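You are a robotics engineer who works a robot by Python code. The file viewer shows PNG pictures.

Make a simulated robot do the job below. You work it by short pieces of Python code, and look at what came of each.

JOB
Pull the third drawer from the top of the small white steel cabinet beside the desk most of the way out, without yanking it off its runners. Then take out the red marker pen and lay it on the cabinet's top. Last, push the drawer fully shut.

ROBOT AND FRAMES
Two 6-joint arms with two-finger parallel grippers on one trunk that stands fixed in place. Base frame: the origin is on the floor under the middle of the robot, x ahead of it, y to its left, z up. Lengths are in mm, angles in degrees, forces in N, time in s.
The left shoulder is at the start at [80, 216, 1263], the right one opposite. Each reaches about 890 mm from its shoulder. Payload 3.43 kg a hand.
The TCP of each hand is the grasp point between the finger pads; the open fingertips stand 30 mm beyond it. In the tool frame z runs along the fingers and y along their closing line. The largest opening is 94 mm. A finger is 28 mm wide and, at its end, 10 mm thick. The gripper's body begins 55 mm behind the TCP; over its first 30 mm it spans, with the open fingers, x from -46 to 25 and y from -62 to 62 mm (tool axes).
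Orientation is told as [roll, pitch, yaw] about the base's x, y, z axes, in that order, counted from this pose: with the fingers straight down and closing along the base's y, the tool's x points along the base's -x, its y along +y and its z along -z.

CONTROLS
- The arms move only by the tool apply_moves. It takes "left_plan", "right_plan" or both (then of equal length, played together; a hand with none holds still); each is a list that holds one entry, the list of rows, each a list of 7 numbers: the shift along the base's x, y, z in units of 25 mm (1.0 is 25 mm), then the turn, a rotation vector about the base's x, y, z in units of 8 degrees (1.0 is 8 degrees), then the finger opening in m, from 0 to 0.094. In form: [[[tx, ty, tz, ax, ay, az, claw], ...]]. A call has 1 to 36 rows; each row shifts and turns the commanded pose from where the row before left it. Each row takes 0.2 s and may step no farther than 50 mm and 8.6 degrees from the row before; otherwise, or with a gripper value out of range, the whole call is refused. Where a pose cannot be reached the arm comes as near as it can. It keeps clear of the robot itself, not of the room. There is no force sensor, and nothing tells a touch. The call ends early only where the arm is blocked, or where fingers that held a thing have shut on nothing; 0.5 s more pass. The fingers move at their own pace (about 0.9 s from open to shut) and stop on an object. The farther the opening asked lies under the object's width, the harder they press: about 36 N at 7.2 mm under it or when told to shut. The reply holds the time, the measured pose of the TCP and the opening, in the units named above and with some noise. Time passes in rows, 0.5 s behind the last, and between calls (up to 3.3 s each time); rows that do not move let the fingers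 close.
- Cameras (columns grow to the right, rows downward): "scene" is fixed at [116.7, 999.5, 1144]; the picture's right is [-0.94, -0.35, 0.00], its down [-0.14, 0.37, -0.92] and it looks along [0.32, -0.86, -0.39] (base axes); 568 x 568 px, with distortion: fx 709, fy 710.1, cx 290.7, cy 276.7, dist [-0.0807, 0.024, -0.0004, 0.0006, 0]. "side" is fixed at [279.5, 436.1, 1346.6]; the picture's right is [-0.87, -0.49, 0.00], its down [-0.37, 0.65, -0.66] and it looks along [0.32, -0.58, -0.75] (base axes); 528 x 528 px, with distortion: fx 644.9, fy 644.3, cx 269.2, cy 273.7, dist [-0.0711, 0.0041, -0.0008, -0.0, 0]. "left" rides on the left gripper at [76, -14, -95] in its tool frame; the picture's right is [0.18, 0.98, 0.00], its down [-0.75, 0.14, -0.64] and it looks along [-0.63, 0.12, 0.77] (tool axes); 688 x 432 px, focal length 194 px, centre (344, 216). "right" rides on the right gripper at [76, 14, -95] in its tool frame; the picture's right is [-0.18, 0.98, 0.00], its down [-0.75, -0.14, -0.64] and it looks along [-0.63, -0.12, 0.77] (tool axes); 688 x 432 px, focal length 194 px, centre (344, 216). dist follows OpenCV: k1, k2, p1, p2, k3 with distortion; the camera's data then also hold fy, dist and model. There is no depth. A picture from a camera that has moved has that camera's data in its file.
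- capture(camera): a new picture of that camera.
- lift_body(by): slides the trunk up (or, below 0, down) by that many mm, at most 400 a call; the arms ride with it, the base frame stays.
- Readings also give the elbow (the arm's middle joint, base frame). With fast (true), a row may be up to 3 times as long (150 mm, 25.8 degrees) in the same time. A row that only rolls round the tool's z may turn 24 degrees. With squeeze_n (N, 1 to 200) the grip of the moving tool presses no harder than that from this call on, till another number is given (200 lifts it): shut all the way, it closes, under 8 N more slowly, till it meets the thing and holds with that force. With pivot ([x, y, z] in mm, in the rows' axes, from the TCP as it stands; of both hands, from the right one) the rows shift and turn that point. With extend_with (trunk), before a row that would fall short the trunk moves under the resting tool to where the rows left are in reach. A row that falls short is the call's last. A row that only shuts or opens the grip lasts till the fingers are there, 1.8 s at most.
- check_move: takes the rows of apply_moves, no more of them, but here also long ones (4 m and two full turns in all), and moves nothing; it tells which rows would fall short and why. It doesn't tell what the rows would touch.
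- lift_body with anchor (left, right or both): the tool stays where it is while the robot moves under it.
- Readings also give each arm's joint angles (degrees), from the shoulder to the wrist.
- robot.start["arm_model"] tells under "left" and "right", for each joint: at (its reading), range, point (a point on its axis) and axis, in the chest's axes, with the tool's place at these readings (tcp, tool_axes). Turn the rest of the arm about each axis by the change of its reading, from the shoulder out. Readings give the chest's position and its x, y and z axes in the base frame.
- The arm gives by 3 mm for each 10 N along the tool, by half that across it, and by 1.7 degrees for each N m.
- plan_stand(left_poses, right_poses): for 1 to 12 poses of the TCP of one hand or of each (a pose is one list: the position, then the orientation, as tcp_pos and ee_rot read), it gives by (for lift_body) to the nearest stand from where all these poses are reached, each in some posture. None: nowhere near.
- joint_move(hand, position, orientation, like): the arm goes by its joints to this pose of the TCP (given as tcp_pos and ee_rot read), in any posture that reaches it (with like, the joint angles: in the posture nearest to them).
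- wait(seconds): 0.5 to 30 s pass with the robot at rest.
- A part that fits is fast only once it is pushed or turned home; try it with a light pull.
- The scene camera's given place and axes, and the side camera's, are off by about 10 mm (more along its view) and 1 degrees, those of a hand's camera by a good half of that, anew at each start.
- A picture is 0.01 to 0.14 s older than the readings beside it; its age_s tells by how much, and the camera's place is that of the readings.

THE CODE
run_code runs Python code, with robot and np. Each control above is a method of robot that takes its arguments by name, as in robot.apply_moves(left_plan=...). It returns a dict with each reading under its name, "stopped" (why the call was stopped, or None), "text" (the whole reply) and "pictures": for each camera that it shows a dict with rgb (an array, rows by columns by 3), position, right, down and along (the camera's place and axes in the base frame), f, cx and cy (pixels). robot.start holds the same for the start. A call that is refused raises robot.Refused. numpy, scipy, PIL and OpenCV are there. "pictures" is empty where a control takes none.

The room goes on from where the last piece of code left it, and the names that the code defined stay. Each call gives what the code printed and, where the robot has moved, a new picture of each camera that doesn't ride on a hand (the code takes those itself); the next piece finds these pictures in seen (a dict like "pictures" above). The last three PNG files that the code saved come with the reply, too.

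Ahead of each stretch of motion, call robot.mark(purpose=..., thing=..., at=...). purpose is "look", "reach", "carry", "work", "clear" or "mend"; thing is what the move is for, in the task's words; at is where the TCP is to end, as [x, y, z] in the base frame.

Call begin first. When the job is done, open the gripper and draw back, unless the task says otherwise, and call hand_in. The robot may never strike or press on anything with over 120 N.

Request:
begin()

```text
The code runs in /workdir/runs/start0.
t: 0.0
left_tcp_pos: [447.6, 110.4, 802.2]
left_ee_rot: [-0.1, 0.0, 0.0]
left_finger_gap: 93.8
left_joint angles: [-15.9, 6.6, 0.0, 108.4, 0.0, -115.0, 15.9]
left_elbow: [158.5, 198.6, 905.6]
right_tcp_pos: [533.4, -316.0, 818.8]
right_ee_rot: [0.0, 0.0, 0.0]
right_finger_gap: 93.9
right_joint angles: [12.4, 19.9, 0.0, 93.0, 0.0, -112.8, -12.4]
right_elbow: [235.3, -251.3, 934.5]
trunk travel left (down, up): [-594.0, 246.0]
chest position: [-0.3, -0.7, 1262.6]
chest axes: [[1.0, -0.0002, -0.0002], [0.0002, 1.0, 0.0], [0.0002, 0.0, 1.0]]
at 0 s; pictures: scene, side
```

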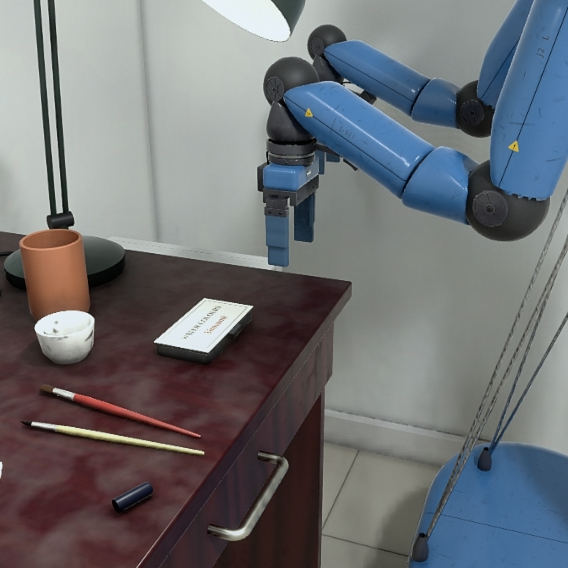

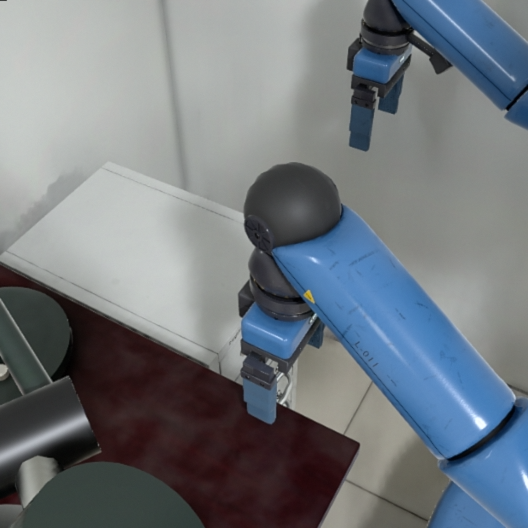

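```python
from PIL import Image
import json
print(robot.start.keys())
print(robot.start['arm_model'])
P={}
for c in ['left','right','side','scene']:
    r=robot.capture(camera=c)
    p=r['pictures'][c]; P[c]=p
    print(c,{k:v for k,v in p.items() if k!='rgb'})
def save(p,name,s=2):
    im=Image.fromarray(p['rgb']); im=im.resize((im.width*s,im.height*s),Image.LANCZOS); im.save(name)
save(P['left'],'l.png');save(P['right'],'r.png');save(P['side'],'s.png')
```

```text
dict_keys(['stopped', 'text', 't', 'left_tcp_pos', 'left_ee_rot', 'left_finger_gap', 'left_joint angles', 'left_elbow', 'right_tcp_pos', 'right_ee_rot', 'right_finger_gap', 'right_joint angles', 'right_elbow', 'trunk travel left (down, up)', 'chest position', 'chest axes', 'pictures', 'arm_model'])
{'left': {'at': [-15.9, 6.58, 0.0, 108.42, 0.0, -114.99, 15.88], 'range': [[-107.0, 107.0], [-66.0, 124.0], [0.0, 0.0], [2.0, 147.0], [-164.0, 164.0], [-115.0, 115.0], [-172.0, 172.0]], 'point': [[79.7, 215.7, 102.1], [79.7, 215.7, 0.2], [91.7, 212.3, -107.8], [155.1, 194.2, -355.6], [258.7, 164.7, -346.2], [446.9, 111.1, -254.9], [446.9, 111.1, -324.9]], 'axis': [[-0.0002, 0.0, 1.0], [-0.2739, -0.9618, 0.0], [0.0, 0.0, 0.0], [-0.2739, -0.9618, 0.0], [-0.8716, 0.2482, -0.4227], [-0.2739, -0.9618, -0.0001], [-0.0002, 0.0, 1.0]], 'slides': [False, False, False, False, False, False, False], 'tcp': [447.0, 111.1, -459.9], 'tool_axes': [[-1.0, 0.0003, -0.0002], [0.0003, 1.0, 0.0], [0.0002, 0.0, -1.0]]}, 'right': {'at': [12.4, 19.86, 0.0, 92.97, 0.0, -112.83, -12.38], 'range': [[-107.0, 107.0], [-66.0, 124.0], [0.0, 0.0], [2.0, 147.0], [-164.0, 164.0], [-115.0, 115.0], [-172.0, 172.0]], 'point': [[79.7, -215.6, 102.1], [79.7, -215.6, 0.2], [115.8, -223.5, -102.0], [234.1, -249.5, -328.0], [339.6, -272.7, -322.7], [533.9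, -315.4, -238.8], [533.9, -315.4, -308.8]], 'axis': [[0.0002, 0.0, -1.0], [-0.2147, -0.9767, 0.0], [0.0, 0.0, 0.0], [-0.2147, -0.9767, 0.0], [0.9, -0.1979, 0.3883], [-0.2147, -0.9767, 0.0], [0.0004, -0.0001, -1.0]], 'slides': [False, False, False, False, False, False, False], 'tcp': [534.0, -315.5, -443.8], 'tool_axes': [[-1.0, 0.0003, -0.0004], [0.0003, 1.0, -0.0001], [0.0004, -0.0001, -1.0]]}}
left {'position': array([371.7,  97.8, 897.7]), 'right': array([-1.841e-01,  9.829e-01,  2.000e-04]), 'down': array([0.7544, 0.1411, 0.641 ]), 'along': array([ 0.6301,  0.1182, -0.7674]), 'f': 193.8, 'cx': 344.0, 'cy': 216.0, 'age_s': 0.028}
right {'position': array([ 458.9, -301.4,  913.7]), 'right': array([1.853e-01, 9.827e-01, 6.000e-04]), 'down': array([ 0.7529, -0.1423,  0.6425]), 'along': array([ 0.6315, -0.1186, -0.7663]), 'f': 193.8, 'cx': 344.0, 'cy': 216.0, 'age_s': 0.046}
side {'position': array([ 279.5,  436.1, 1346.6]), 'right': array([-0.872 , -0.4895,  0.    ]), 'down': array([-0.3665,  0.653 , -0.6627]), 'along': array([ 0.3244, -0.5779, -0.7489]), 'f': 644.9, 'cx': 269.2, 'cy': 273.7, 'fy': 644.3, 'dist': array([-0.0711,  0.0041, -0.0008, -0.    ,  0.    ]), 'model': 'radial', 'age_s': 0.029}
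scene {'position': array([ 116.7,  999.5, 1144. ]), 'right': array([-0.9367, -0.3502,  0.    ]), 'down': array([-0.1375,  0.3677, -0.9197]), 'along': array([ 0.3221, -0.8615, -0.3926]), 'f': 709.0, 'cx': 290.7, 'cy': 276.7, 'fy': 710.1, 'dist': array([-0.0807,  0.024 , -0.0004,  0.0006,  0.    ]), 'model': 'radial', 'age_s': 0.03}
at 0 s; pictures: l.png, r.png, s.png
```

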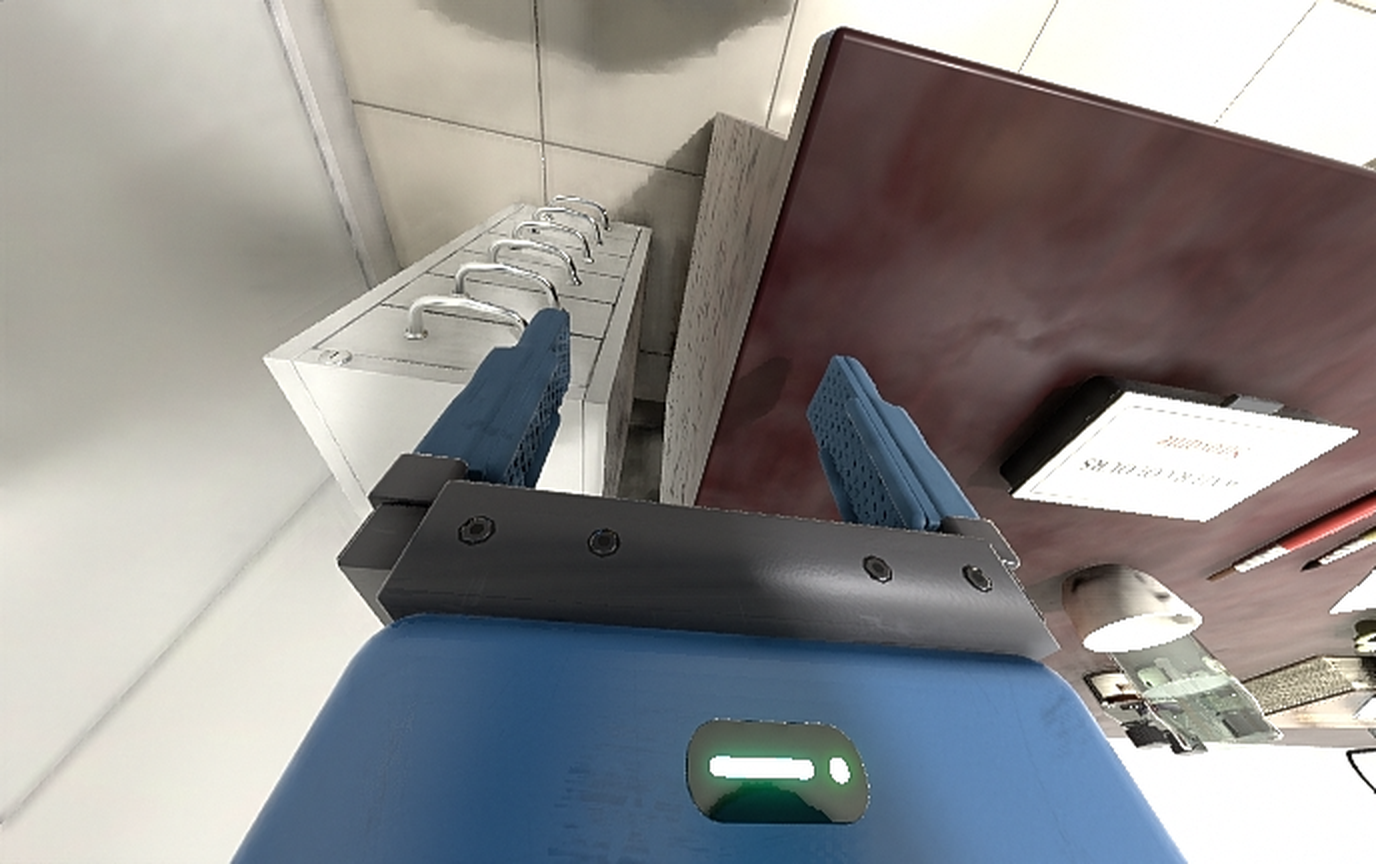

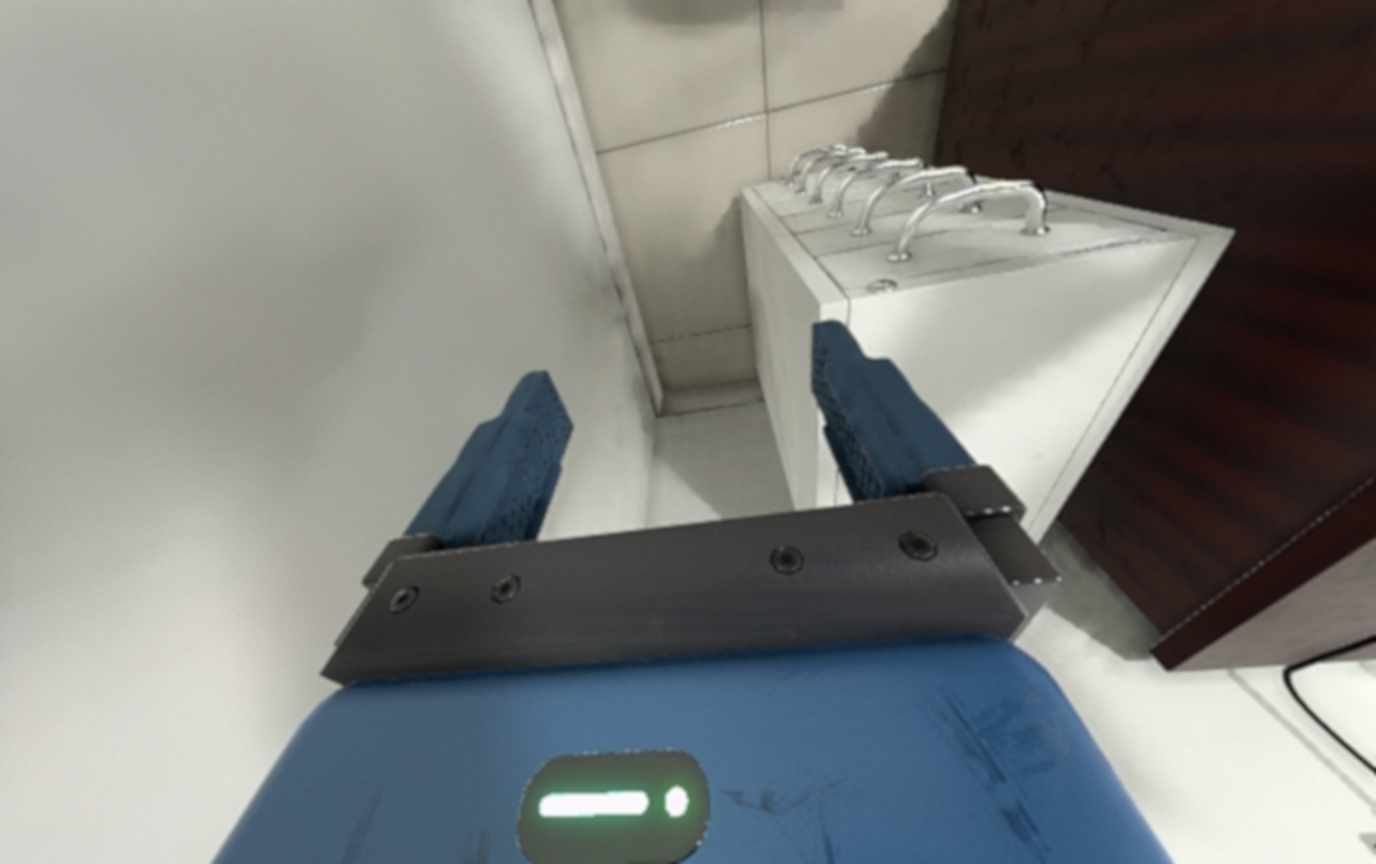

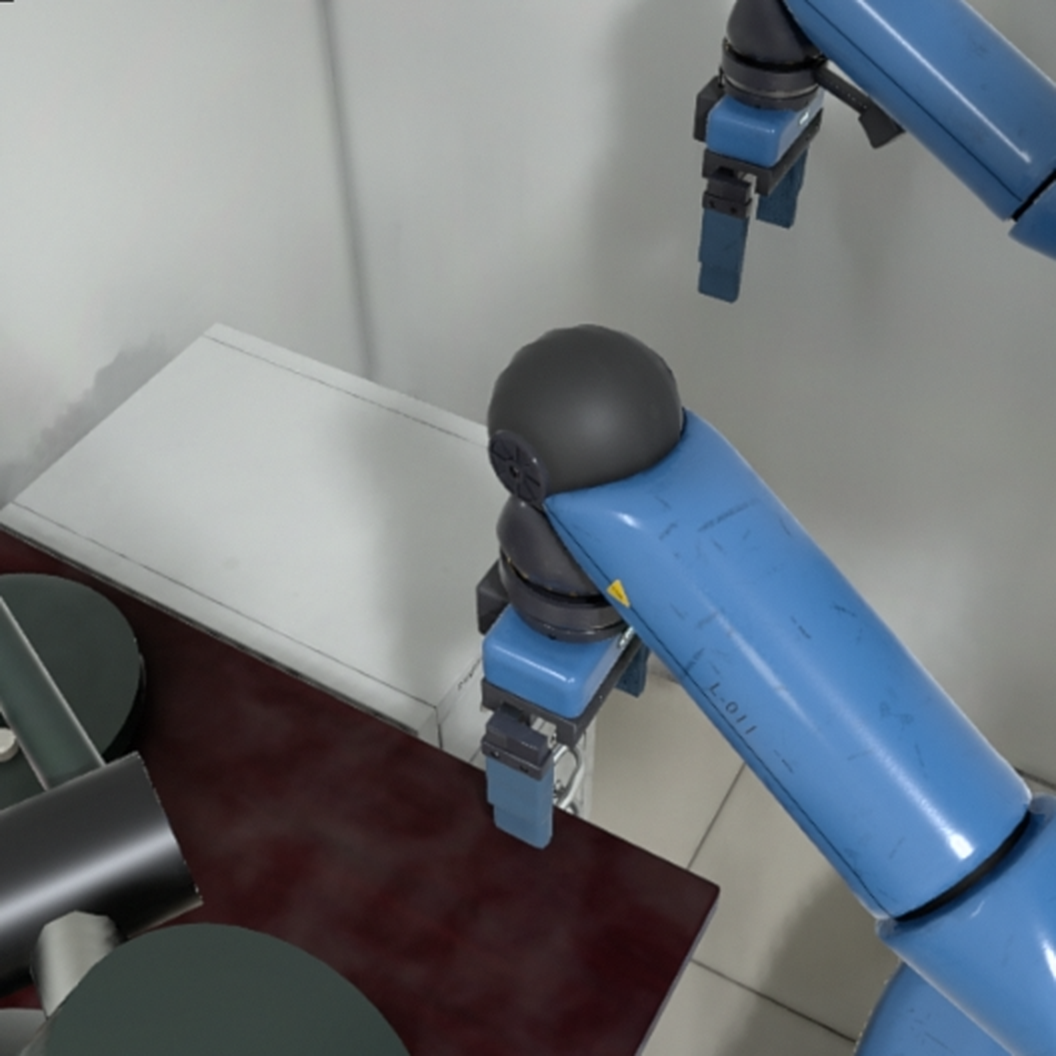

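```python
import cv2
def ray(p,u,v):
    K=np.array([[p['f'],0,p['cx']],[0,p.get('fy',p['f']),p['cy']],[0,0,1]])
    if 'dist' in p:
        x,y=cv2.undistortPoints(np.array([[[u,v]]],float),K,np.array(p['dist']))[0,0]
    else: x,y=(u-p['cx'])/p['f'],(v-p['cy'])/p['f']
    d=np.array(p['along'])+x*np.array(p['right'])+y*np.array(p['down'])
    return np.array(p['position'],float),d/np.linalg.norm(d)
def proj(p,X):
    X=np.atleast_2d(X)-np.array(p['position'])
    R=np.array([p['right'],p['down'],p['along']]); c=X@R.T
    K=np.array([[p['f'],0,p['cx']],[0,p.get('fy',p['f']),p['cy']],[0,0,1]])
    return cv2.projectPoints(c.astype(float),np.zeros(3),np.zeros(3),K,np.array(p.get('dist',np.zeros(5)),float))[0][:,0]
def tri(*obs):
    A=np.zeros((3,3));b=np.zeros(3);rs=[]
    for p,u,v in obs:
        o,d=ray(p,u,v);M=np.eye(3)-np.outer(d,d);A+=M;b+=M@o;rs.append((o,M))
    X=np.linalg.solve(A,b)
    return X.round(1),[round(float(np.linalg.norm(M@(X-o))),1) for o,M in rs]
def hit(p,u,v,ax,val):
    o,d=ray(p,u,v);return (o+d*(val-o[ax])/d[ax]).round(1)
def crop(p,x0,y0,x1,y1,name,s=6,step=10,pts=None):
    im=cv2.resize(p['rgb'][y0:y1,x0:x1],None,fx=s,fy=s,interpolation=cv2.INTER_CUBIC).copy()
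    for x in range((x0//step+1)*step,x1,step):
        X=int((x-x0+.5)*s);cv2.line(im,(X,0),(X,8),(255,0,0),1)
        if (x//step)%2==0: cv2.putText(im,str(x),(X-12,20),0,.4,(255,0,0),1)
    for y in range((y0//step+1)*step,y1,step):
        Y=int((y-y0+.5)*s);cv2.line(im,(0,Y),(8,Y),(255,0,0),1);cv2.putText(im,str(y),(10,Y+4),0,.4,(255,0,0),1)
    if pts is not None:
        for u,v in pts: cv2.circle(im,(int((u-x0+.5)*s),int((v-y0+.5)*s)),3,(0,200,0),-1)
    Image.fromarray(im).save(name)
P0=dict(P)
crop(P['left'],120,80,340,220,'l.png',6)
crop(P['right'],360,60,630,175,'r.png',5)
```

```text
at 0 s; pictures: l.png, r.png
```

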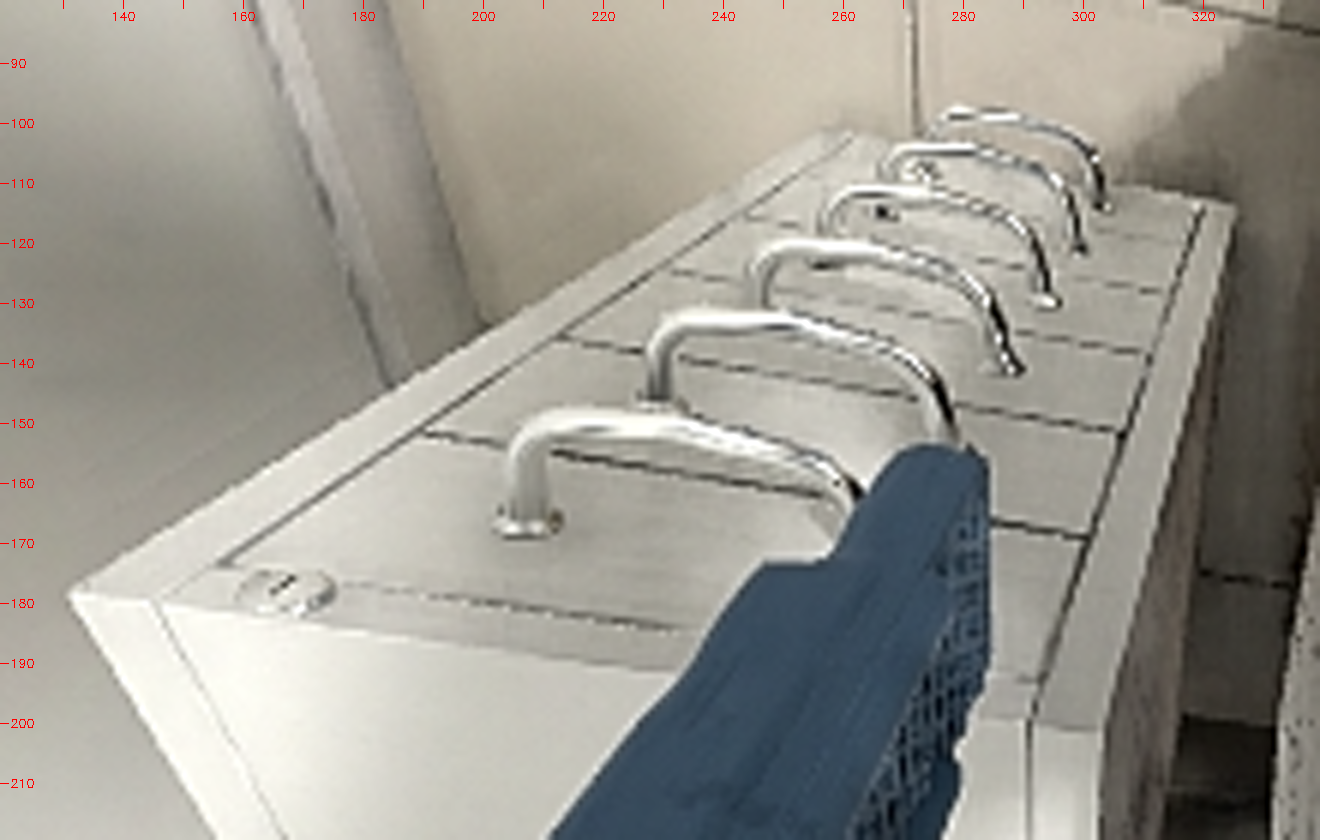

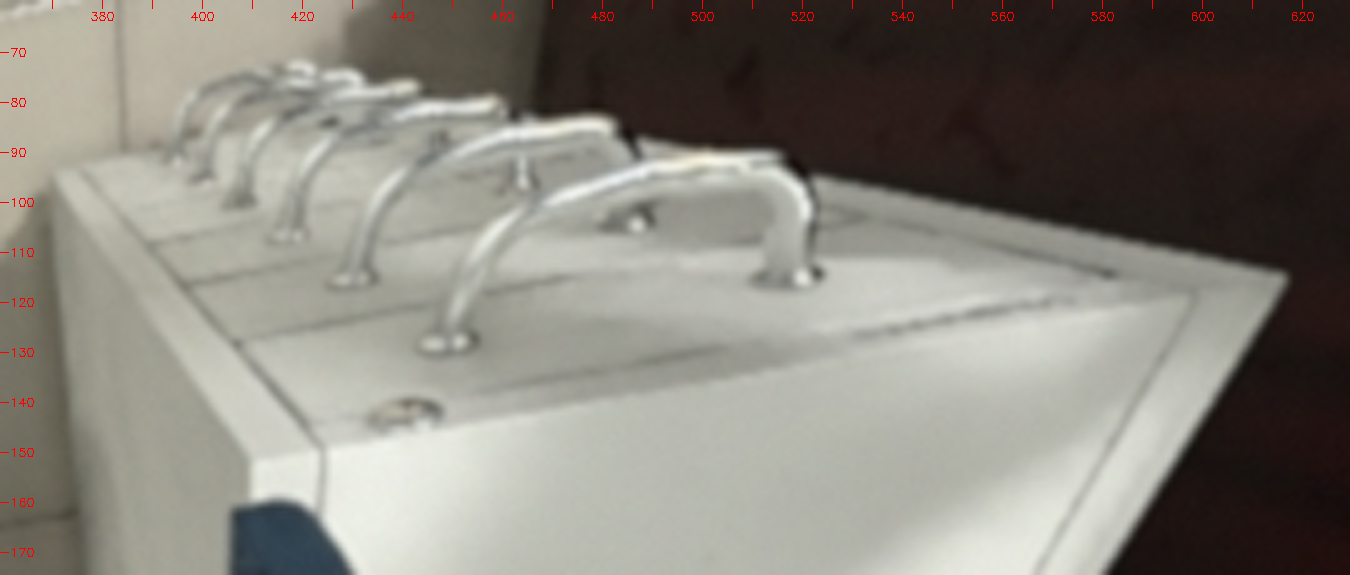

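```python
L,R,S=P0['left'],P0['right'],P0['side']
print('top front right',tri((L,131,178.5),(R,409.5,151.5)))
print('top front left',tri((L,303,201),(R,617,115),(S,209,366)))
print('top front left',tri((L,303,201),(R,617,115)))
print('lock',tri((L,167,178),(R,441,142.5)))
for i,(a,b) in enumerate([((207.5,166.5),(449,128)),((229,147),(430,115)),((246,132.5),(417,106.5)),((257.5,122.5),(407,100)),((267,114.7),(400,95)),((274,108.5),(395,91))]):
    print('footR',i+1,tri((L,*a),(R,*b)))
print('footL3',tri((L,287,141),(R,463.5,97)))
print('footL4',tri((L,293.5,129.5),(R,447,90)))
print('bottom R',tri((L,257,101),(R,370,94)))
print('bottom L',hit(L,326,113.5,2,0))
for z in [650,680,700]:
    print(z,[hit(S,u,v,2,z) for u,v in [(108,161.5),(209,366),(0,258)]])
C=P0['scene']
print('desk corner',tri((S,359.5,443.5),(C,352,283),(L,420,14)))
```

```text
top front right (array([ 594.5, -221.2,  610.6]), [1.5, 1.5])
top front left (array([587.9,  59.5, 615.3]), [5.2, 6.0, 3.9])
top front left (array([591.5,  63. , 611.2]), [4.6, 4.6])
lock (array([ 591.1, -170.5,  601.5]), [3.2, 3.2])
footR 1 (array([ 591.9, -135. ,  542.8]), [3.6, 3.6])
footR 2 (array([ 590.8, -136.2,  445.3]), [4.8, 4.8])
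footR 3 (array([ 591. , -135.5,  342.8]), [7.3, 7.3])
footR 4 (array([ 591. , -137.1,  244.9]), [7.9, 7.9])
footR 5 (array([ 591. , -136.6,  147.9]), [9.0, 9.0])
footR 6 (array([ 589.4, -136. ,   60.4]), [10.2, 10.2])
footL3 (array([590.6, -23.5, 348.2]), [6.3, 6.3])
footL4 (array([587.8, -24.9, 249.9]), [6.0, 6.0])
bottom R (array([ 591.9, -222.3,   -8.8]), [10.7, 10.7])
bottom L [573.1  59.1   0. ]
650 [array([ 948.8, -190.4,  650. ]), array([571.1,  74.4, 650. ]), array([947. ,  68.2, 650. ])]
680 [array([ 919.9, -163.4,  680. ]), array([558.6,  89.9, 680. ]), array([918.2,  84. , 680. ])]
700 [array([ 900.7, -145.5,  700. ]), array([550.2, 100.3, 700. ]), array([899.1,  94.6, 700. ])]
desk corner (array([348.5, 133.4, 753.7]), [2.3, 2.0, 0.4])
at 0 s; pictures: none, as the robot has not moved
```

```python
print('wall/floor R',[hit(R,u/2,v/2,2,0) for u,v in [(552,0),(597,153),(664,395),(760,380)]])
print('wall/floor L',[hit(L,u/2,v/2,2,0) for u,v in [(322,0),(352,100),(400,268)]])
print('desk side floor',[hit(R,u/2,v/2,2,0) for u,v in [(958,0),(936,160)]],[hit(L,u/2,v/2,2,0) for u,v in [(717,113),(662,400)]])
print('desk top edge',[hit(L,u/2,v/2,2,754) for u,v in [(840,28),(697,503),(1370,170)]],[hit(S,u/2,v/2,2,754) for u,v in [(718,887),(0,527),(640,1050)]])
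print('cab top',[hit(S,u,v,2,611) for u,v in [(108,161.5),(209,366),(0,258)]])
for z in [200,250,280,300,330]:
    print(z,'struts',[hit(C,u,v,2,z) for u,v in [(419,560),(484,468)]],'rim',[hit(C,u,v,2,z) for u,v in [(410,566),(440,470),(500,443)]],[hit(S,u,v,2,z) for u,v in [(430,527),(452,482)]])
print('lamp',[tri((S,*a),(C,*b)) for a,b in [((4,372),(62,245))]])
save(C,'c.png')
from scipy.spatial.transform import Rotation as Rot
AM=robot.start['arm_model']
def fk(h,q,chest=(0,0,1262.6)):
    m=AM[h];Rr=np.eye(3);t=np.zeros(3);pts=[]
    for i in range(7):
        a=np.array(m['axis'][i]);p=np.array(m['point'][i]);pts.append(Rr@p+t+chest)
        if np.linalg.norm(a)<.5: continue
        Q=Rot.from_rotvec(a/np.linalg.norm(a)*np.radians(q[i]-m['at'][i])).as_matrix()
        t=t+Rr@(p-Q@p);Rr=Rr@Q
    return Rr@np.array(m['tcp'])+t+chest,Rr@np.array(m['tool_axes']).T,np.array(pts)
print(fk('right',robot.start['right_joint angles']))
print(fk('right',[0]*7))
print([x for x in dir(robot) if not x.startswith('_')])
import inspect
for n in ['apply_moves','check_move','lift_body','plan_stand','joint_move','mark']:
    try: print(n,inspect.signature(getattr(robot,n)),getattr(robot,n).__doc__)
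    except Exception as e: print(n,e)
```

```text
wall/floor R [array([ 290.9, -489.2,    0. ]), array([ 493.1, -485. ,    0. ]), array([1064. , -484.5,    0. ]), array([1064.4, -212.4,    0. ])]
wall/floor L [array([ 349.4, -488.1,    0. ]), array([ 469.5, -485. ,    0. ]), array([ 758.6, -482.8,    0. ])]
desk side floor [array([410.5, 145.3,   0. ]), array([625.4, 156.7,   0. ])] [array([368.5, 150.2,   0. ]), array([1006.6,  142.2,    0. ])]
desk top edge [array([348.8, 133.5, 754. ]), array([540.6, 134.7, 754. ]), array([347.3, 307.6, 754. ])] [array([346.7, 132.9, 754. ]), array([840.4, 130. , 754. ]), array([344.1, 225.6, 754. ])]
cab top [array([ 986.2, -225.5,  611. ]), array([587.4,  54.1, 611. ]), array([984.4,  47.6, 611. ])]
200 struts [array([233.1,  41.2, 200. ]), array([ 155.4, -259.3,  200. ])] rim [array([245.2,  60.5, 200. ]), array([ 241.4, -221.7,  200. ]), array([ 132.2, -359.7,  200. ])] [array([230.7, -62.5, 200. ]), array([ 224.4, -162.5,  200. ])]
250 struts [array([227.,  92., 250.]), array([ 153.3, -192.6,  250. ])] rim [array([238.4, 110.2, 250. ]), array([ 234.8, -157. ,  250. ]), array([ 131.4, -287.7,  250. ])] [array([232.8, -40.7, 250. ]), array([ 226.8, -136.4,  250. ])]
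280 struts [array([223.3, 122.4, 280. ]), array([ 152.1, -152.6,  280. ])] rim [array([234.3, 140. , 280. ]), array([ 230.9, -118.2,  280. ]), array([ 130.9, -244.5,  280. ])] [array([234.1, -27.7, 280. ]), array([ 228.2, -120.7,  280. ])]
300 struts [array([220.8, 142.7, 300. ]), array([ 151.3, -126. ,  300. ])] rim [array([231.6, 159.9, 300. ]), array([228.2, -92.3, 300. ]), array([ 130.5, -215.7,  300. ])] [array([234.9, -19. , 300. ]), array([ 229.2, -110.3,  300. ])]
330 struts [array([217.1, 173.2, 330. ]), array([150.1, -86. , 330. ])] rim [array([227.5, 189.8, 330. ]), array([224.2, -53.5, 330. ]), array([ 130. , -172.5,  330. ])] [array([236.2,  -5.9, 330. ]), array([230.6, -94.6, 330. ])]
lamp [(array([702.2, 267.8, 803.5]), [18.1, 18.1])]
(array([ 534.46656432, -315.60253833,  819.28591182]), array([[-9.99997909e-01, -4.85756882e-05,  2.10462838e-03],
       [-4.95351322e-05,  9.99999936e-01, -4.74714562e-04],
       [-2.10457518e-03, -4.74937831e-04, -9.99997758e-01]]), array([[  79.7       , -215.6       , 1364.7       ],
       [  79.7       , -215.6       , 1262.8       ],
       [ 115.86967647, -223.51531641, 1160.62582386],
       [ 234.32374617, -249.5491843 ,  934.71043905],
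       [ 339.81734325, -272.7477768 ,  940.14240734],
       [ 534.01708536, -315.42573792, 1024.2853916 ],
       [ 534.13640939, -315.45196795,  954.28549822]]))
(array([  80.09847062, -215.6883626 ,  377.89703264]), array([[-1.00000004e+00, -4.90789571e-05,  4.16807988e-04],
       [-4.90618212e-05,  1.00000005e+00, -5.47201633e-05],
       [-4.16775320e-04, -5.48606225e-05, -9.99999997e-01]]), array([[  79.7       , -215.6       , 1364.7       ],
       [  79.70047542, -215.60437631, 1262.8000001 ],
       [  79.73773164, -215.57430281, 1154.12407034],
       [ 116.88120812, -215.57888644,  900.41705007],
       [  79.85460908, -215.59333811,  798.80203763],
       [  79.99584476, -215.59148514,  582.89703525],
       [  79.99617134, -215.59449144,  512.89703532]]))
['Refused', 'start']
apply_moves (**given) None
check_move (**given) None
lift_body (**given) None
plan_stand (**given) None
joint_move (**given) None
mark (**given) None
at 0 s; pictures: c.png
```

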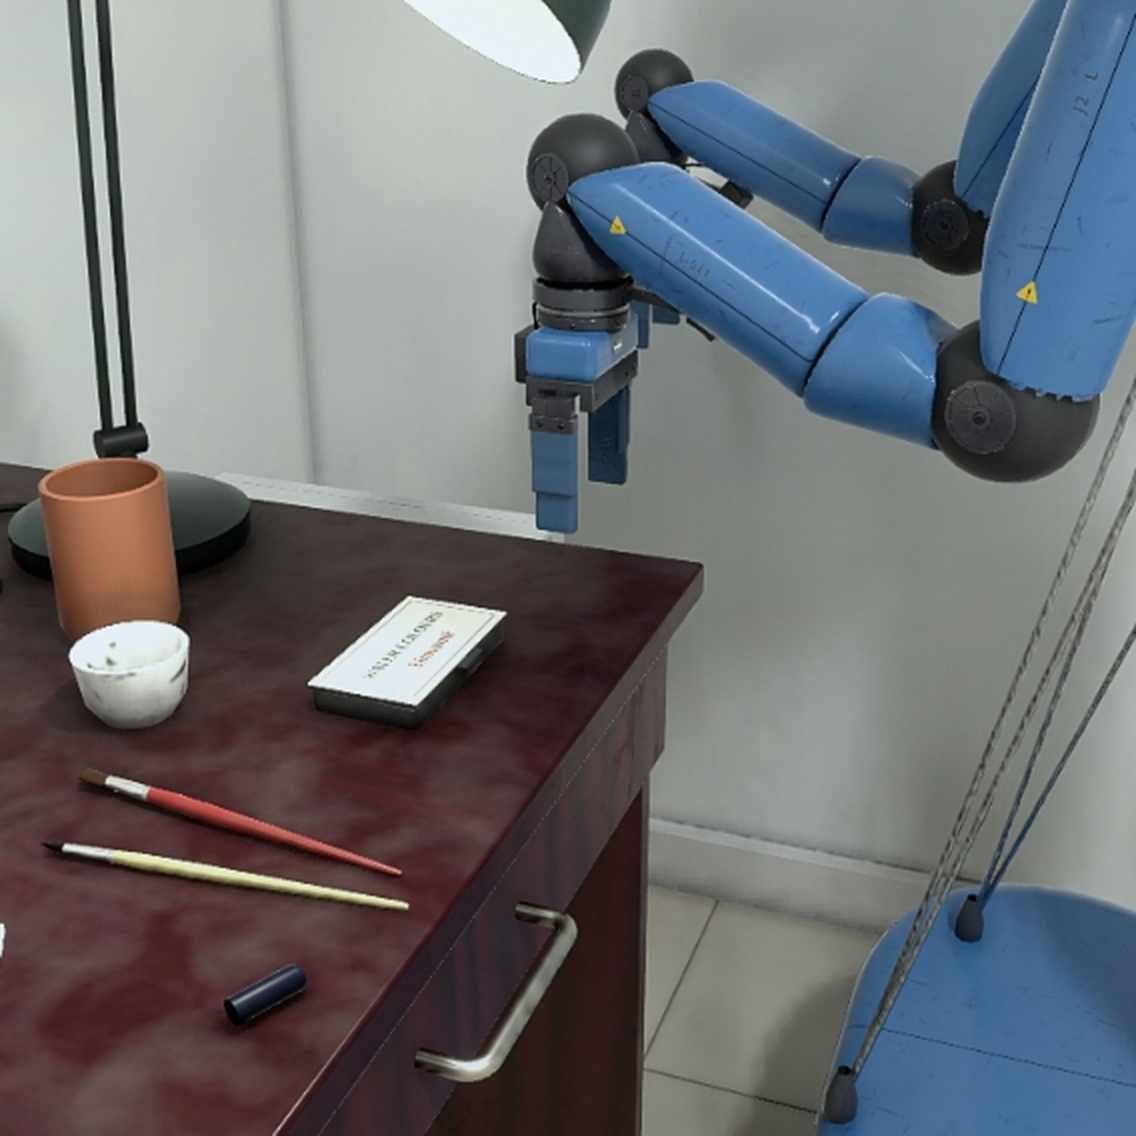

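```python
crop(S,400,380,528,528,'s.png',7)
crop(C,390,170,568,568,'c.png',3,20)
R0=np.diag([-1.,1,-1])
def rpy(Rm): return Rot.from_matrix(Rm@R0.T).as_euler('xyz',degrees=True)
def mat(e): return Rot.from_euler('xyz',e,degrees=True).as_matrix()@R0
def handleR(pitch,yaw,sgn):
    # pitch: tilt down round the bar; yaw: turn about the closing line
    p,y=np.radians([pitch,yaw])
    f=np.array([np.cos(p),0,-np.sin(p)]);c=np.array([np.sin(p),0,np.cos(p)])*sgn
    z=f*np.cos(y)+np.array([0,1,0])*np.sin(y)
    return np.array([np.cross(c,z),c,z]).T
from scipy.optimize import least_squares
def ik(h,pos,Rm,q0,cz):
    idx=[0,1,3,4,5,6];rg=np.array(AM[h]['range'])[idx]
    def f(x):
        q=np.zeros(7);q[idx]=x;t,Q,_=fk(h,q,(0,0,cz))
        return np.r_[t-pos,200*Rot.from_matrix(Q@Rm.T).as_rotvec()]
    s=least_squares(f,np.clip(np.array(q0,float)[idx],rg[:,0]+.01,rg[:,1]-.01),bounds=(rg[:,0],rg[:,1]))
    q=np.zeros(7);q[idx]=s.x
    return q.round(1),round(float(np.linalg.norm(s.fun)),1)
np.set_printoptions(suppress=True,linewidth=160)
for sgn in [1,-1]:
  for pit,yaw in [(30,0),(30,20),(40,0),(40,15)]:
    Rm=handleR(pit,yaw,sgn)
    print(sgn,pit,yaw,rpy(Rm).round(1),'cam side',Rm[:,0].round(2))
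    q=[-10,10,0,60,0,-30,90*sgn]
    for x in [500,553,420,290]:
        q,e=ik('right',np.array([x,-80,345]),Rm,q,980);pts=fk('right',q,(0,0,980))[2]
        print('   ',x,q,e,pts[3].round(),pts[5].round())
    try: print(robot.plan_stand(right_poses=[[x,-80,345,*rpy(Rm)] for x in [553,420,290]])['text'])
    except Exception as e: print(e)
```

```text
1 30 0 [ 60.   0. -90.] cam side [-0.  1.  0.]
    500 [-28.8  -5.1   0.   70.9 -68.7 -26.1 172. ] 3.8 [  84. -213.  616.] [324. -81. 452.]
    553 [-24.4   2.8   0.   61.8 -70.5 -22.  172. ] 2.6 [ 130. -193.  620.] [376. -81. 450.]
    420 [-37.6 -15.5   0.   82.2 -64.8 -33.6 172. ] 12.9 [  31. -253.  621.] [251. -84. 462.]
    290 [-58.7 -28.2   0.   96.3 -54.6 -50.1 172. ] 48.5 [   8. -334.  643.] [154. -94. 491.]
by: None
1 30 20 [ 61.5   9.8 -72.5] cam side [-0.3   0.94  0.17]
    500 [-14.5  -6.8   0.   70.3  76.   -7.5  21.3] 0.0 [  74. -217.  616.] [ 333. -150.  441.]
    553 [-12.1   1.7   0.   61.2  82.   -9.5  14.2] 0.0 [ 127. -206.  619.] [ 387. -150.  442.]
    420 [-20.7 -18.    0.   79.8  95.1  -1.9   5.1] 0.0 [   8. -243.  624.] [ 253. -150.  441.]
    290 [-28.  -33.4   0.   88.5 164.   -6.2 -60.5] 26.8 [ -69. -295.  657.] [ 142. -182.  445.]
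by: -400.0
1 40 0 [ 50.   0. -90.] cam side [-0.  1.  0.]
    500 [-27.3  -4.5   0.   75.4 -42.4 -31.3 146.3] 0.0 [  87. -212.  616.] [343. -80. 477.]
    553 [-23.2   3.4   0.   66.5 -39.8 -28.1 141.8] 0.0 [ 134. -193.  621.] [396. -80. 477.]
    420 [-36.5 -14.9   0.   84.9 -49.2 -37.  158.3] 0.0 [  34. -250.  620.] [263. -80. 477.]
    290 [-60.1 -27.6   0.   96.8 -49.  -53.3 172. ] 22.1 [  12. -333.  642.] [154. -87. 495.]
by: None
1 40 15 [ 51.    9.6 -78.4] cam side [-0.2   0.97  0.17]
    500 [-17.1  -6.6   0.   76.5   5.4 -18.4  95.7] 0.0 [  75. -217.  616.] [ 348. -133.  472.]
    553 [-14.4   1.7   0.   67.6  12.3 -18.2  87.5] 0.0 [ 126. -204.  619.] [ 401. -133.  472.]
    420 [-23.6 -17.8   0.   86.2 -11.7 -17.2 116.1] 0.0 [  11. -246.  624.] [ 269. -133.  473.]
    290 [-49.3 -32.6   0.   95.8 -53.2 -27.1 172. ] 8.6 [ -27. -340.  655.] [ 147. -138.  479.]
by: -400.0
-1 30 0 [-60.   0.  90.] cam side [ 0. -1.  0.]
    500 [-29.2  -4.8   0.   69.7 -72.7 -26.2  -3.5] 0.0 [  86. -212.  616.] [323. -80. 448.]
    553 [-24.6   3.1   0.   60.8 -74.1 -22.   -4.2] 0.0 [ 131. -192.  620.] [376. -80. 447.]
    420 [-39.8 -14.9   0.   78.7 -74.2 -35.2   3.6] 0.0 [  36. -252.  620.] [242. -80. 447.]
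    290 [-76.5 -24.9   0.   85.4 -68.3 -65.   20.9] 0.0 [  52. -331.  636.] [112. -80. 447.]
by: None
-1 30 20 [-61.5  -9.8 107.5] cam side [ 0.3  -0.94 -0.17]
    500 [ -14.5   -6.8    0.    70.3   76.3   -7.5 -158.9] 0.0 [  74. -217.  616.] [ 333. -150.  441.]
    553 [ -12.1    1.7    0.    61.2   82.2   -9.6 -166. ] 0.0 [ 127. -206.  619.] [ 387. -150.  442.]
    420 [ -20.7  -18.     0.    79.8   92.2   -1.9 -172. ] 0.2 [   8. -243.  624.] [ 253. -150.  441.]
    290 [ -56.5  -32.     0.    87.1   86.    29.4 -146.8] 0.0 [  -9. -350.  653.] [ 123. -150.  441.]
by: -400.0
-1 40 0 [-50.   0.  90.] cam side [ 0. -1.  0.]
    500 [-27.2  -4.5   0.   75.3 -42.4 -31.3 -33.7] 0.0 [  87. -212.  616.] [343. -80. 477.]
    553 [-23.2   3.4   0.   66.5 -39.9 -28.1 -38.2] 0.0 [ 134. -193.  621.] [396. -80. 477.]
    420 [-36.5 -14.9   0.   84.9 -49.3 -37.  -21.7] 0.0 [  34. -250.  620.] [263. -80. 477.]
    290 [-68.6 -26.6   0.   92.6 -56.4 -58.9   6.5] 0.0 [  33. -336.  640.] [133. -80. 477.]
by: None
-1 40 15 [-51.   -9.6 101.6] cam side [ 0.2  -0.97 -0.17]
    500 [-17.1  -6.6   0.   76.5   5.5 -18.4 -84.3] 0.0 [  75. -217.  616.] [ 348. -133.  472.]
    553 [-14.4   1.7   0.   67.5  12.4 -18.2 -92.6] 0.0 [ 126. -204.  619.] [ 401. -133.  472.]
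    420 [-23.6 -17.8   0.   86.1 -11.6 -17.1 -63.9] 0.0 [  11. -246.  624.] [ 268. -133.  472.]
    290 [-54.7 -32.2   0.   94.2 -61.3 -31.2   3.4] 0.0 [ -14. -348.  654.] [ 138. -133.  472.]
by: -400.0
at 0 s; pictures: scene, side, s.png, c.png
```

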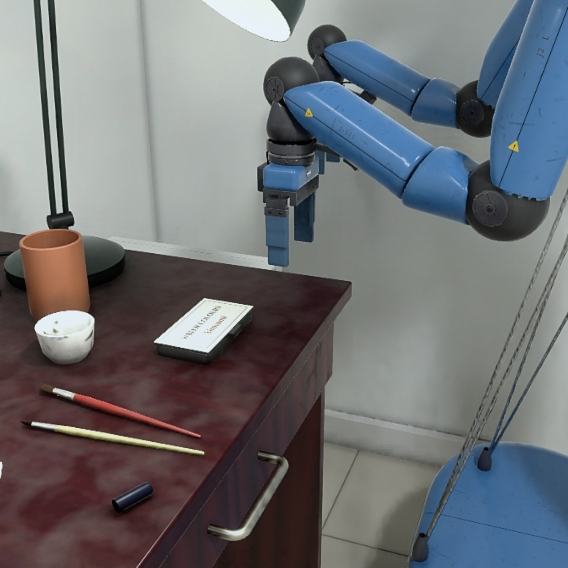

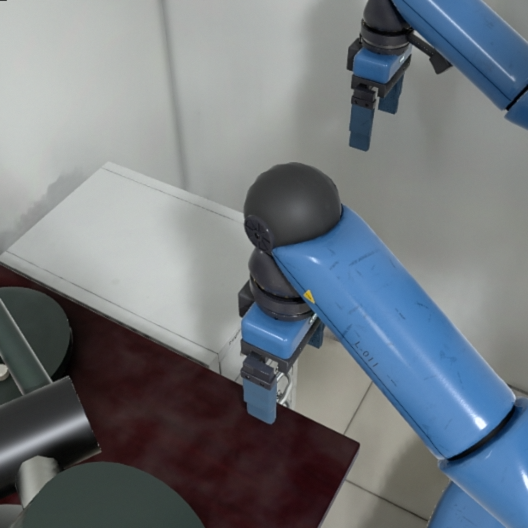

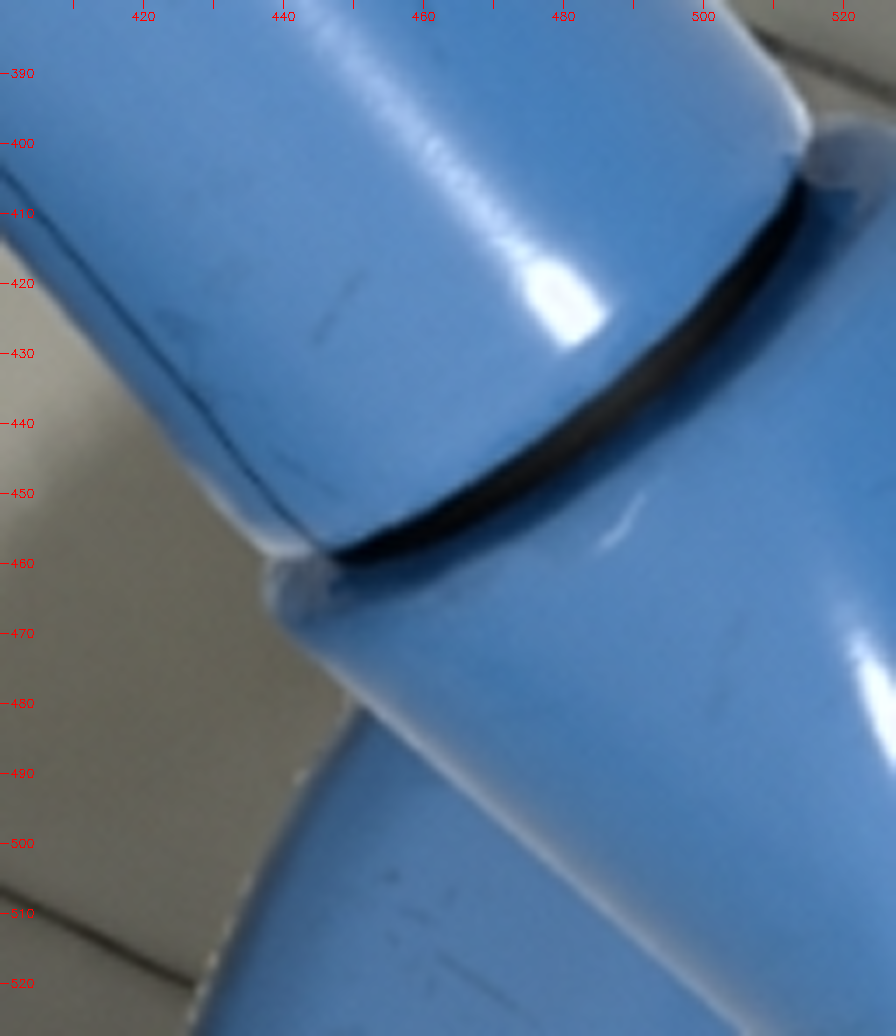

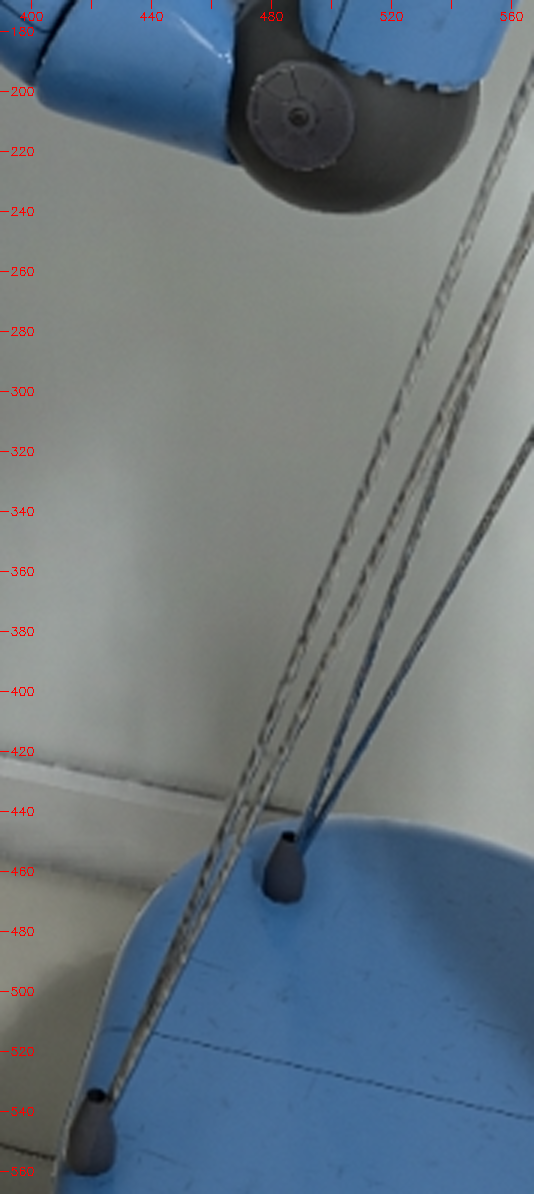

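```python
print('seam',hit(C,424,511,1,0),hit(C,567,542,1,0))
import time
t0=time.time()
for pit,yaw in [(0,30),(0,45),(15,30),(15,45),(30,0),(30,15),(30,30),(45,0),(45,20)]:
  for sgn in [-1,1]:
    Rm=handleR(pit,yaw,sgn);o=[]
    for x in [553,350,310,280,250]:
        o.append(robot.plan_stand(right_poses=[[x,-80,345,*rpy(Rm)]])['by'])
    print(pit,yaw,sgn,o,round(time.time()-t0))
```

```text
seam [238.5   0.  275.7] [ -3.6   0.  279.6]
0 30 -1 [-500.0, -400.0, -400.0, -400.0, -400.0] 1
0 30 1 [-500.0, -400.0, -400.0, -400.0, -400.0] 1
0 45 -1 [-500.0, -400.0, -400.0, -400.0, None] 2
0 45 1 [-500.0, -400.0, -400.0, -400.0, None] 2
15 30 -1 [-500.0, -400.0, -400.0, -400.0, -400.0] 3
15 30 1 [-500.0, -400.0, -400.0, -400.0, -400.0] 3
15 45 -1 [-500.0, -400.0, -400.0, -400.0, None] 4
15 45 1 [-500.0, -400.0, -400.0, -400.0, None] 4
30 0 -1 [-400.0, -300.0, None, None, None] 5
30 0 1 [-400.0, -300.0, None, None, None] 6
30 15 -1 [-400.0, -300.0, -300.0, -200.0, -200.0] 6
30 15 1 [-400.0, -300.0, -300.0, -200.0, -200.0] 7
30 30 -1 [-400.0, -300.0, -300.0, -300.0, -300.0] 7
30 30 1 [-400.0, -300.0, -300.0, -300.0, -300.0] 8
45 0 -1 [-400.0, -300.0, -300.0, None, None] 9
45 0 1 [-400.0, -300.0, -300.0, None, None] 9
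45 20 -1 [-400.0, -300.0, -300.0, -300.0, -300.0] 10
45 20 1 [-400.0, -300.0, -300.0, -300.0, -300.0] 11
at 0 s; pictures: scene, side
```

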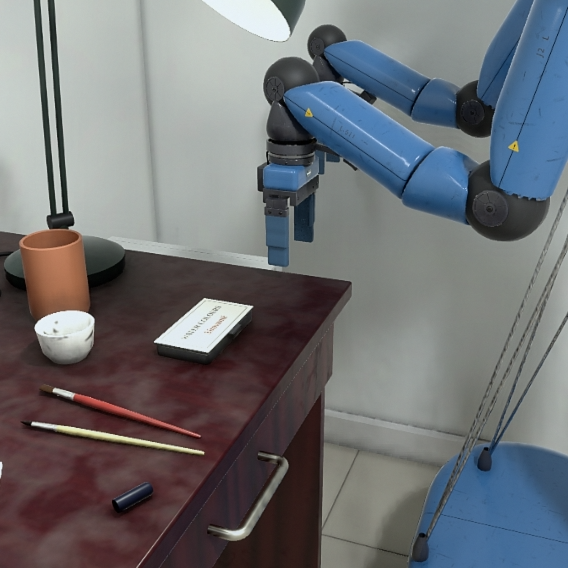

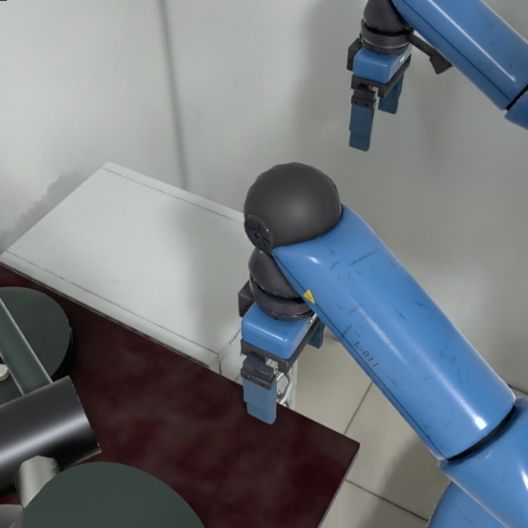

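```python
print('h1 L',[hit(L,u,v,2,543) for u,v in [(207.5,166.5),(207.5,155),(213,150.3),(228,150.3),(240,152.5),(252,156),(260,160.5)]])
print('h1 R',[hit(R,u,v,2,543) for u,v in [(449,128),(456,111),(467,100.5),(480,96),(495,93),(510,93),(517,98),(517,114.5)]])
print('h3 L',[hit(L,u,v,2,345) for u,v in [(246,132.5),(246.5,124),(252,121),(262,121.5),(270,123),(279,126),(284,132),(287,141)]])
for cz in [930,980]:
  for pit,yaw in [(30,35),(35,30),(25,40)]:
    sgn=1
    Rm=handleR(pit,yaw,sgn)
    print(cz,pit,yaw,rpy(Rm).round(1))
    q=[-10,10,0,60,50,-30,40]
    for x in [490,553,420,350,280]:
        q,e=ik('right',np.array([x,-80,345])-16*Rm[:,2],Rm,q,cz);pts=fk('right',q,(0,0,cz))[2]
        print('   ',x,q,e,pts[3].round(),pts[5].round())
print('desk handle',[hit(C,u,v,0,362) for u,v in [(260,455),(210,528)]])
```

```text
h1 L [array([ 587.7, -134.6,  543. ]), array([ 562.8, -128.5,  543. ]), array([ 551.3, -116.1,  543. ]), array([546.2, -88.7, 543. ]), array([546.5, -67.5, 543. ]), array([549.4, -46.2, 543. ]), array([555.9, -32.1, 543. ])]
h1 R [array([ 595.6, -133.7,  543. ]), array([ 568.9, -126.2,  543. ]), array([ 555.8, -111.1,  543. ]), array([553. , -91.4, 543. ]), array([553. , -68.5, 543. ]), array([557.6, -44.5, 543. ]), array([567.4, -30.6, 543. ]), array([594.3, -21.2, 543. ])]
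h3 L [array([ 582.6, -135. ,  345. ]), array([ 559.7, -130.8,  345. ]), array([ 549.4, -115.6,  345. ]), array([545.8, -89.7, 345. ]), array([545.7, -69.2, 345. ]), array([548.9, -45.9, 345. ]), array([562.1, -32.9, 345. ]), array([585.2, -24.9, 345. ])]
930 30 35 [ 64.7  16.7 -58.8]
    490 [ -2.  -11.7   0.   83.9  73.  -35.   21.6] 0.0 [  43. -217.  568.] [ 334. -207.  436.]
    553 [ -1.6  -1.9   0.   74.3  72.8 -35.4  21.8] 0.0 [ 105. -215.  567.] [ 396. -207.  436.]
    420 [ -2.8 -22.    0.   91.7  76.5 -33.6  17.7] 0.0 [ -21. -221.  580.] [ 263. -207.  435.]
    350 [ -4.5 -31.7   0.   96.9  83.8 -31.3   9.9] 0.0 [ -79. -228.  602.] [ 193. -207.  436.]
    280 [-11.6 -40.7   0.   99.6  99.2 -25.1  -3.8] 0.0 [-124. -257.  631.] [ 123. -207.  436.]
930 35 30 [ 58.8  16.7 -64.7]
    490 [ -5.7 -12.8   0.   88.6  55.3 -31.4  42.7] 0.0 [  36. -220.  569.] [ 333. -190.  455.]
    553 [ -4.5  -3.    0.   79.2  55.4 -32.5  42.2] 0.0 [  98. -214.  566.] [ 396. -191.  455.]
    420 [ -7.8 -23.1   0.   96.2  57.7 -28.2  40.5] 0.0 [ -27. -230.  582.] [ 263. -191.  455.]
    350 [-12.5 -32.9   0.  101.4  63.3 -22.   36.1] 0.0 [ -82. -251.  606.] [ 193. -191.  455.]
    280 [-30.1 -41.8   0.  104.1  63.6  -4.9  43.3] 0.0 [-105. -323.  635.] [ 123. -191.  455.]
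930 25 40 [ 70.3  15.8 -52.7]
    490 [  1.4  -9.8   0.   78.4  85.3 -41.5   5.5] 0.0 [  55. -215.  567.] [ 337. -222.  417.]
    553 [  1.1   0.2   0.   68.2  85.6 -41.2   5.2] 0.0 [ 118. -216.  568.] [ 400. -222.  417.]
    420 [  2.  -20.1   0.   86.6  87.5 -41.8   2.3] 0.0 [ -10. -212.  577.] [ 266. -222.  417.]
    350 [  3.1 -29.6   0.   92.   91.6 -42.8  -4. ] 0.0 [ -67. -208.  597.] [ 197. -222.  417.]
    280 [  7.8 -38.5   0.   94.8  95.  -47.2 -12.1] 0.0 [-115. -189.  623.] [ 126. -222.  417.]
980 30 35 [ 64.7  16.7 -58.8]
    490 [ -2.   -7.5   0.   69.7  87.6 -33.3   4.1] 0.0 [  69. -216.  616.] [ 333. -207.  435.]
    553 [ -1.6   2.9   0.   58.4  88.7 -33.6   2.5] 0.0 [ 135. -214.  620.] [ 396. -207.  435.]
    420 [ -2.8 -17.7   0.   78.3  90.5 -32.6   1.1] 0.0 [   5. -219.  624.] [ 263. -207.  436.]
    350 [ -4.5 -27.    0.   83.8  97.6 -31.4  -6.3] 0.0 [ -51. -226.  640.] [ 193. -207.  436.]
    280 [-11.6 -35.4   0.   86.6 114.2 -27.3 -20.5] 0.0 [ -96. -252.  663.] [ 123. -207.  436.]
980 35 30 [ 58.8  16.7 -64.7]
    490 [ -5.7  -9.2   0.   75.4  70.6 -27.   25.2] 0.0 [  59. -218.  617.] [ 333. -190.  455.]
    553 [ -4.5   0.9   0.   64.9  71.5 -27.8  23.6] 0.0 [ 122. -212.  618.] [ 396. -191.  455.]
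    420 [ -7.8 -19.3   0.   83.6  74.1 -24.5  22.2] 0.0 [  -4. -227.  626.] [ 263. -191.  455.]
    350 [-12.5 -28.7   0.   88.9  84.1 -19.7  13.9] 0.0 [ -58. -246.  644.] [ 193. -191.  455.]
    280 [-30.1 -36.9   0.   91.7 140.3  -6.9 -33.7] 0.0 [ -83. -310.  668.] [ 123. -191.  455.]
980 25 40 [ 70.3  15.8 -52.7]
    490 [  1.4  -4.7   0.   62.8  97.2 -41.7 -10.5] 0.0 [  87. -216.  616.] [ 337. -222.  417.]
    553 [  1.1   6.3   0.   49.9  99.5 -41.7 -13.3] 0.0 [ 156. -217.  624.] [ 400. -222.  417.]
    420 [  2.  -15.2   0.   72.1  98.1 -42.3 -12. ] 0.0 [  21. -214.  621.] [ 266. -222.  416.]
    350 [  3.1 -24.5   0.   78.  100.9 -43.8 -16.7] 0.0 [ -37. -209.  635.] [ 196. -222.  416.]
    280 [  7.7 -32.8   0.   81.1 102.2 -48.4 -22.8] 0.0 [ -84. -193.  655.] [ 127. -222.  417.]
desk handle [array([362. , 436.4, 677. ]), array([362. , 555.3, 679. ])]
at 0 s; pictures: none, as the robot has not moved
```

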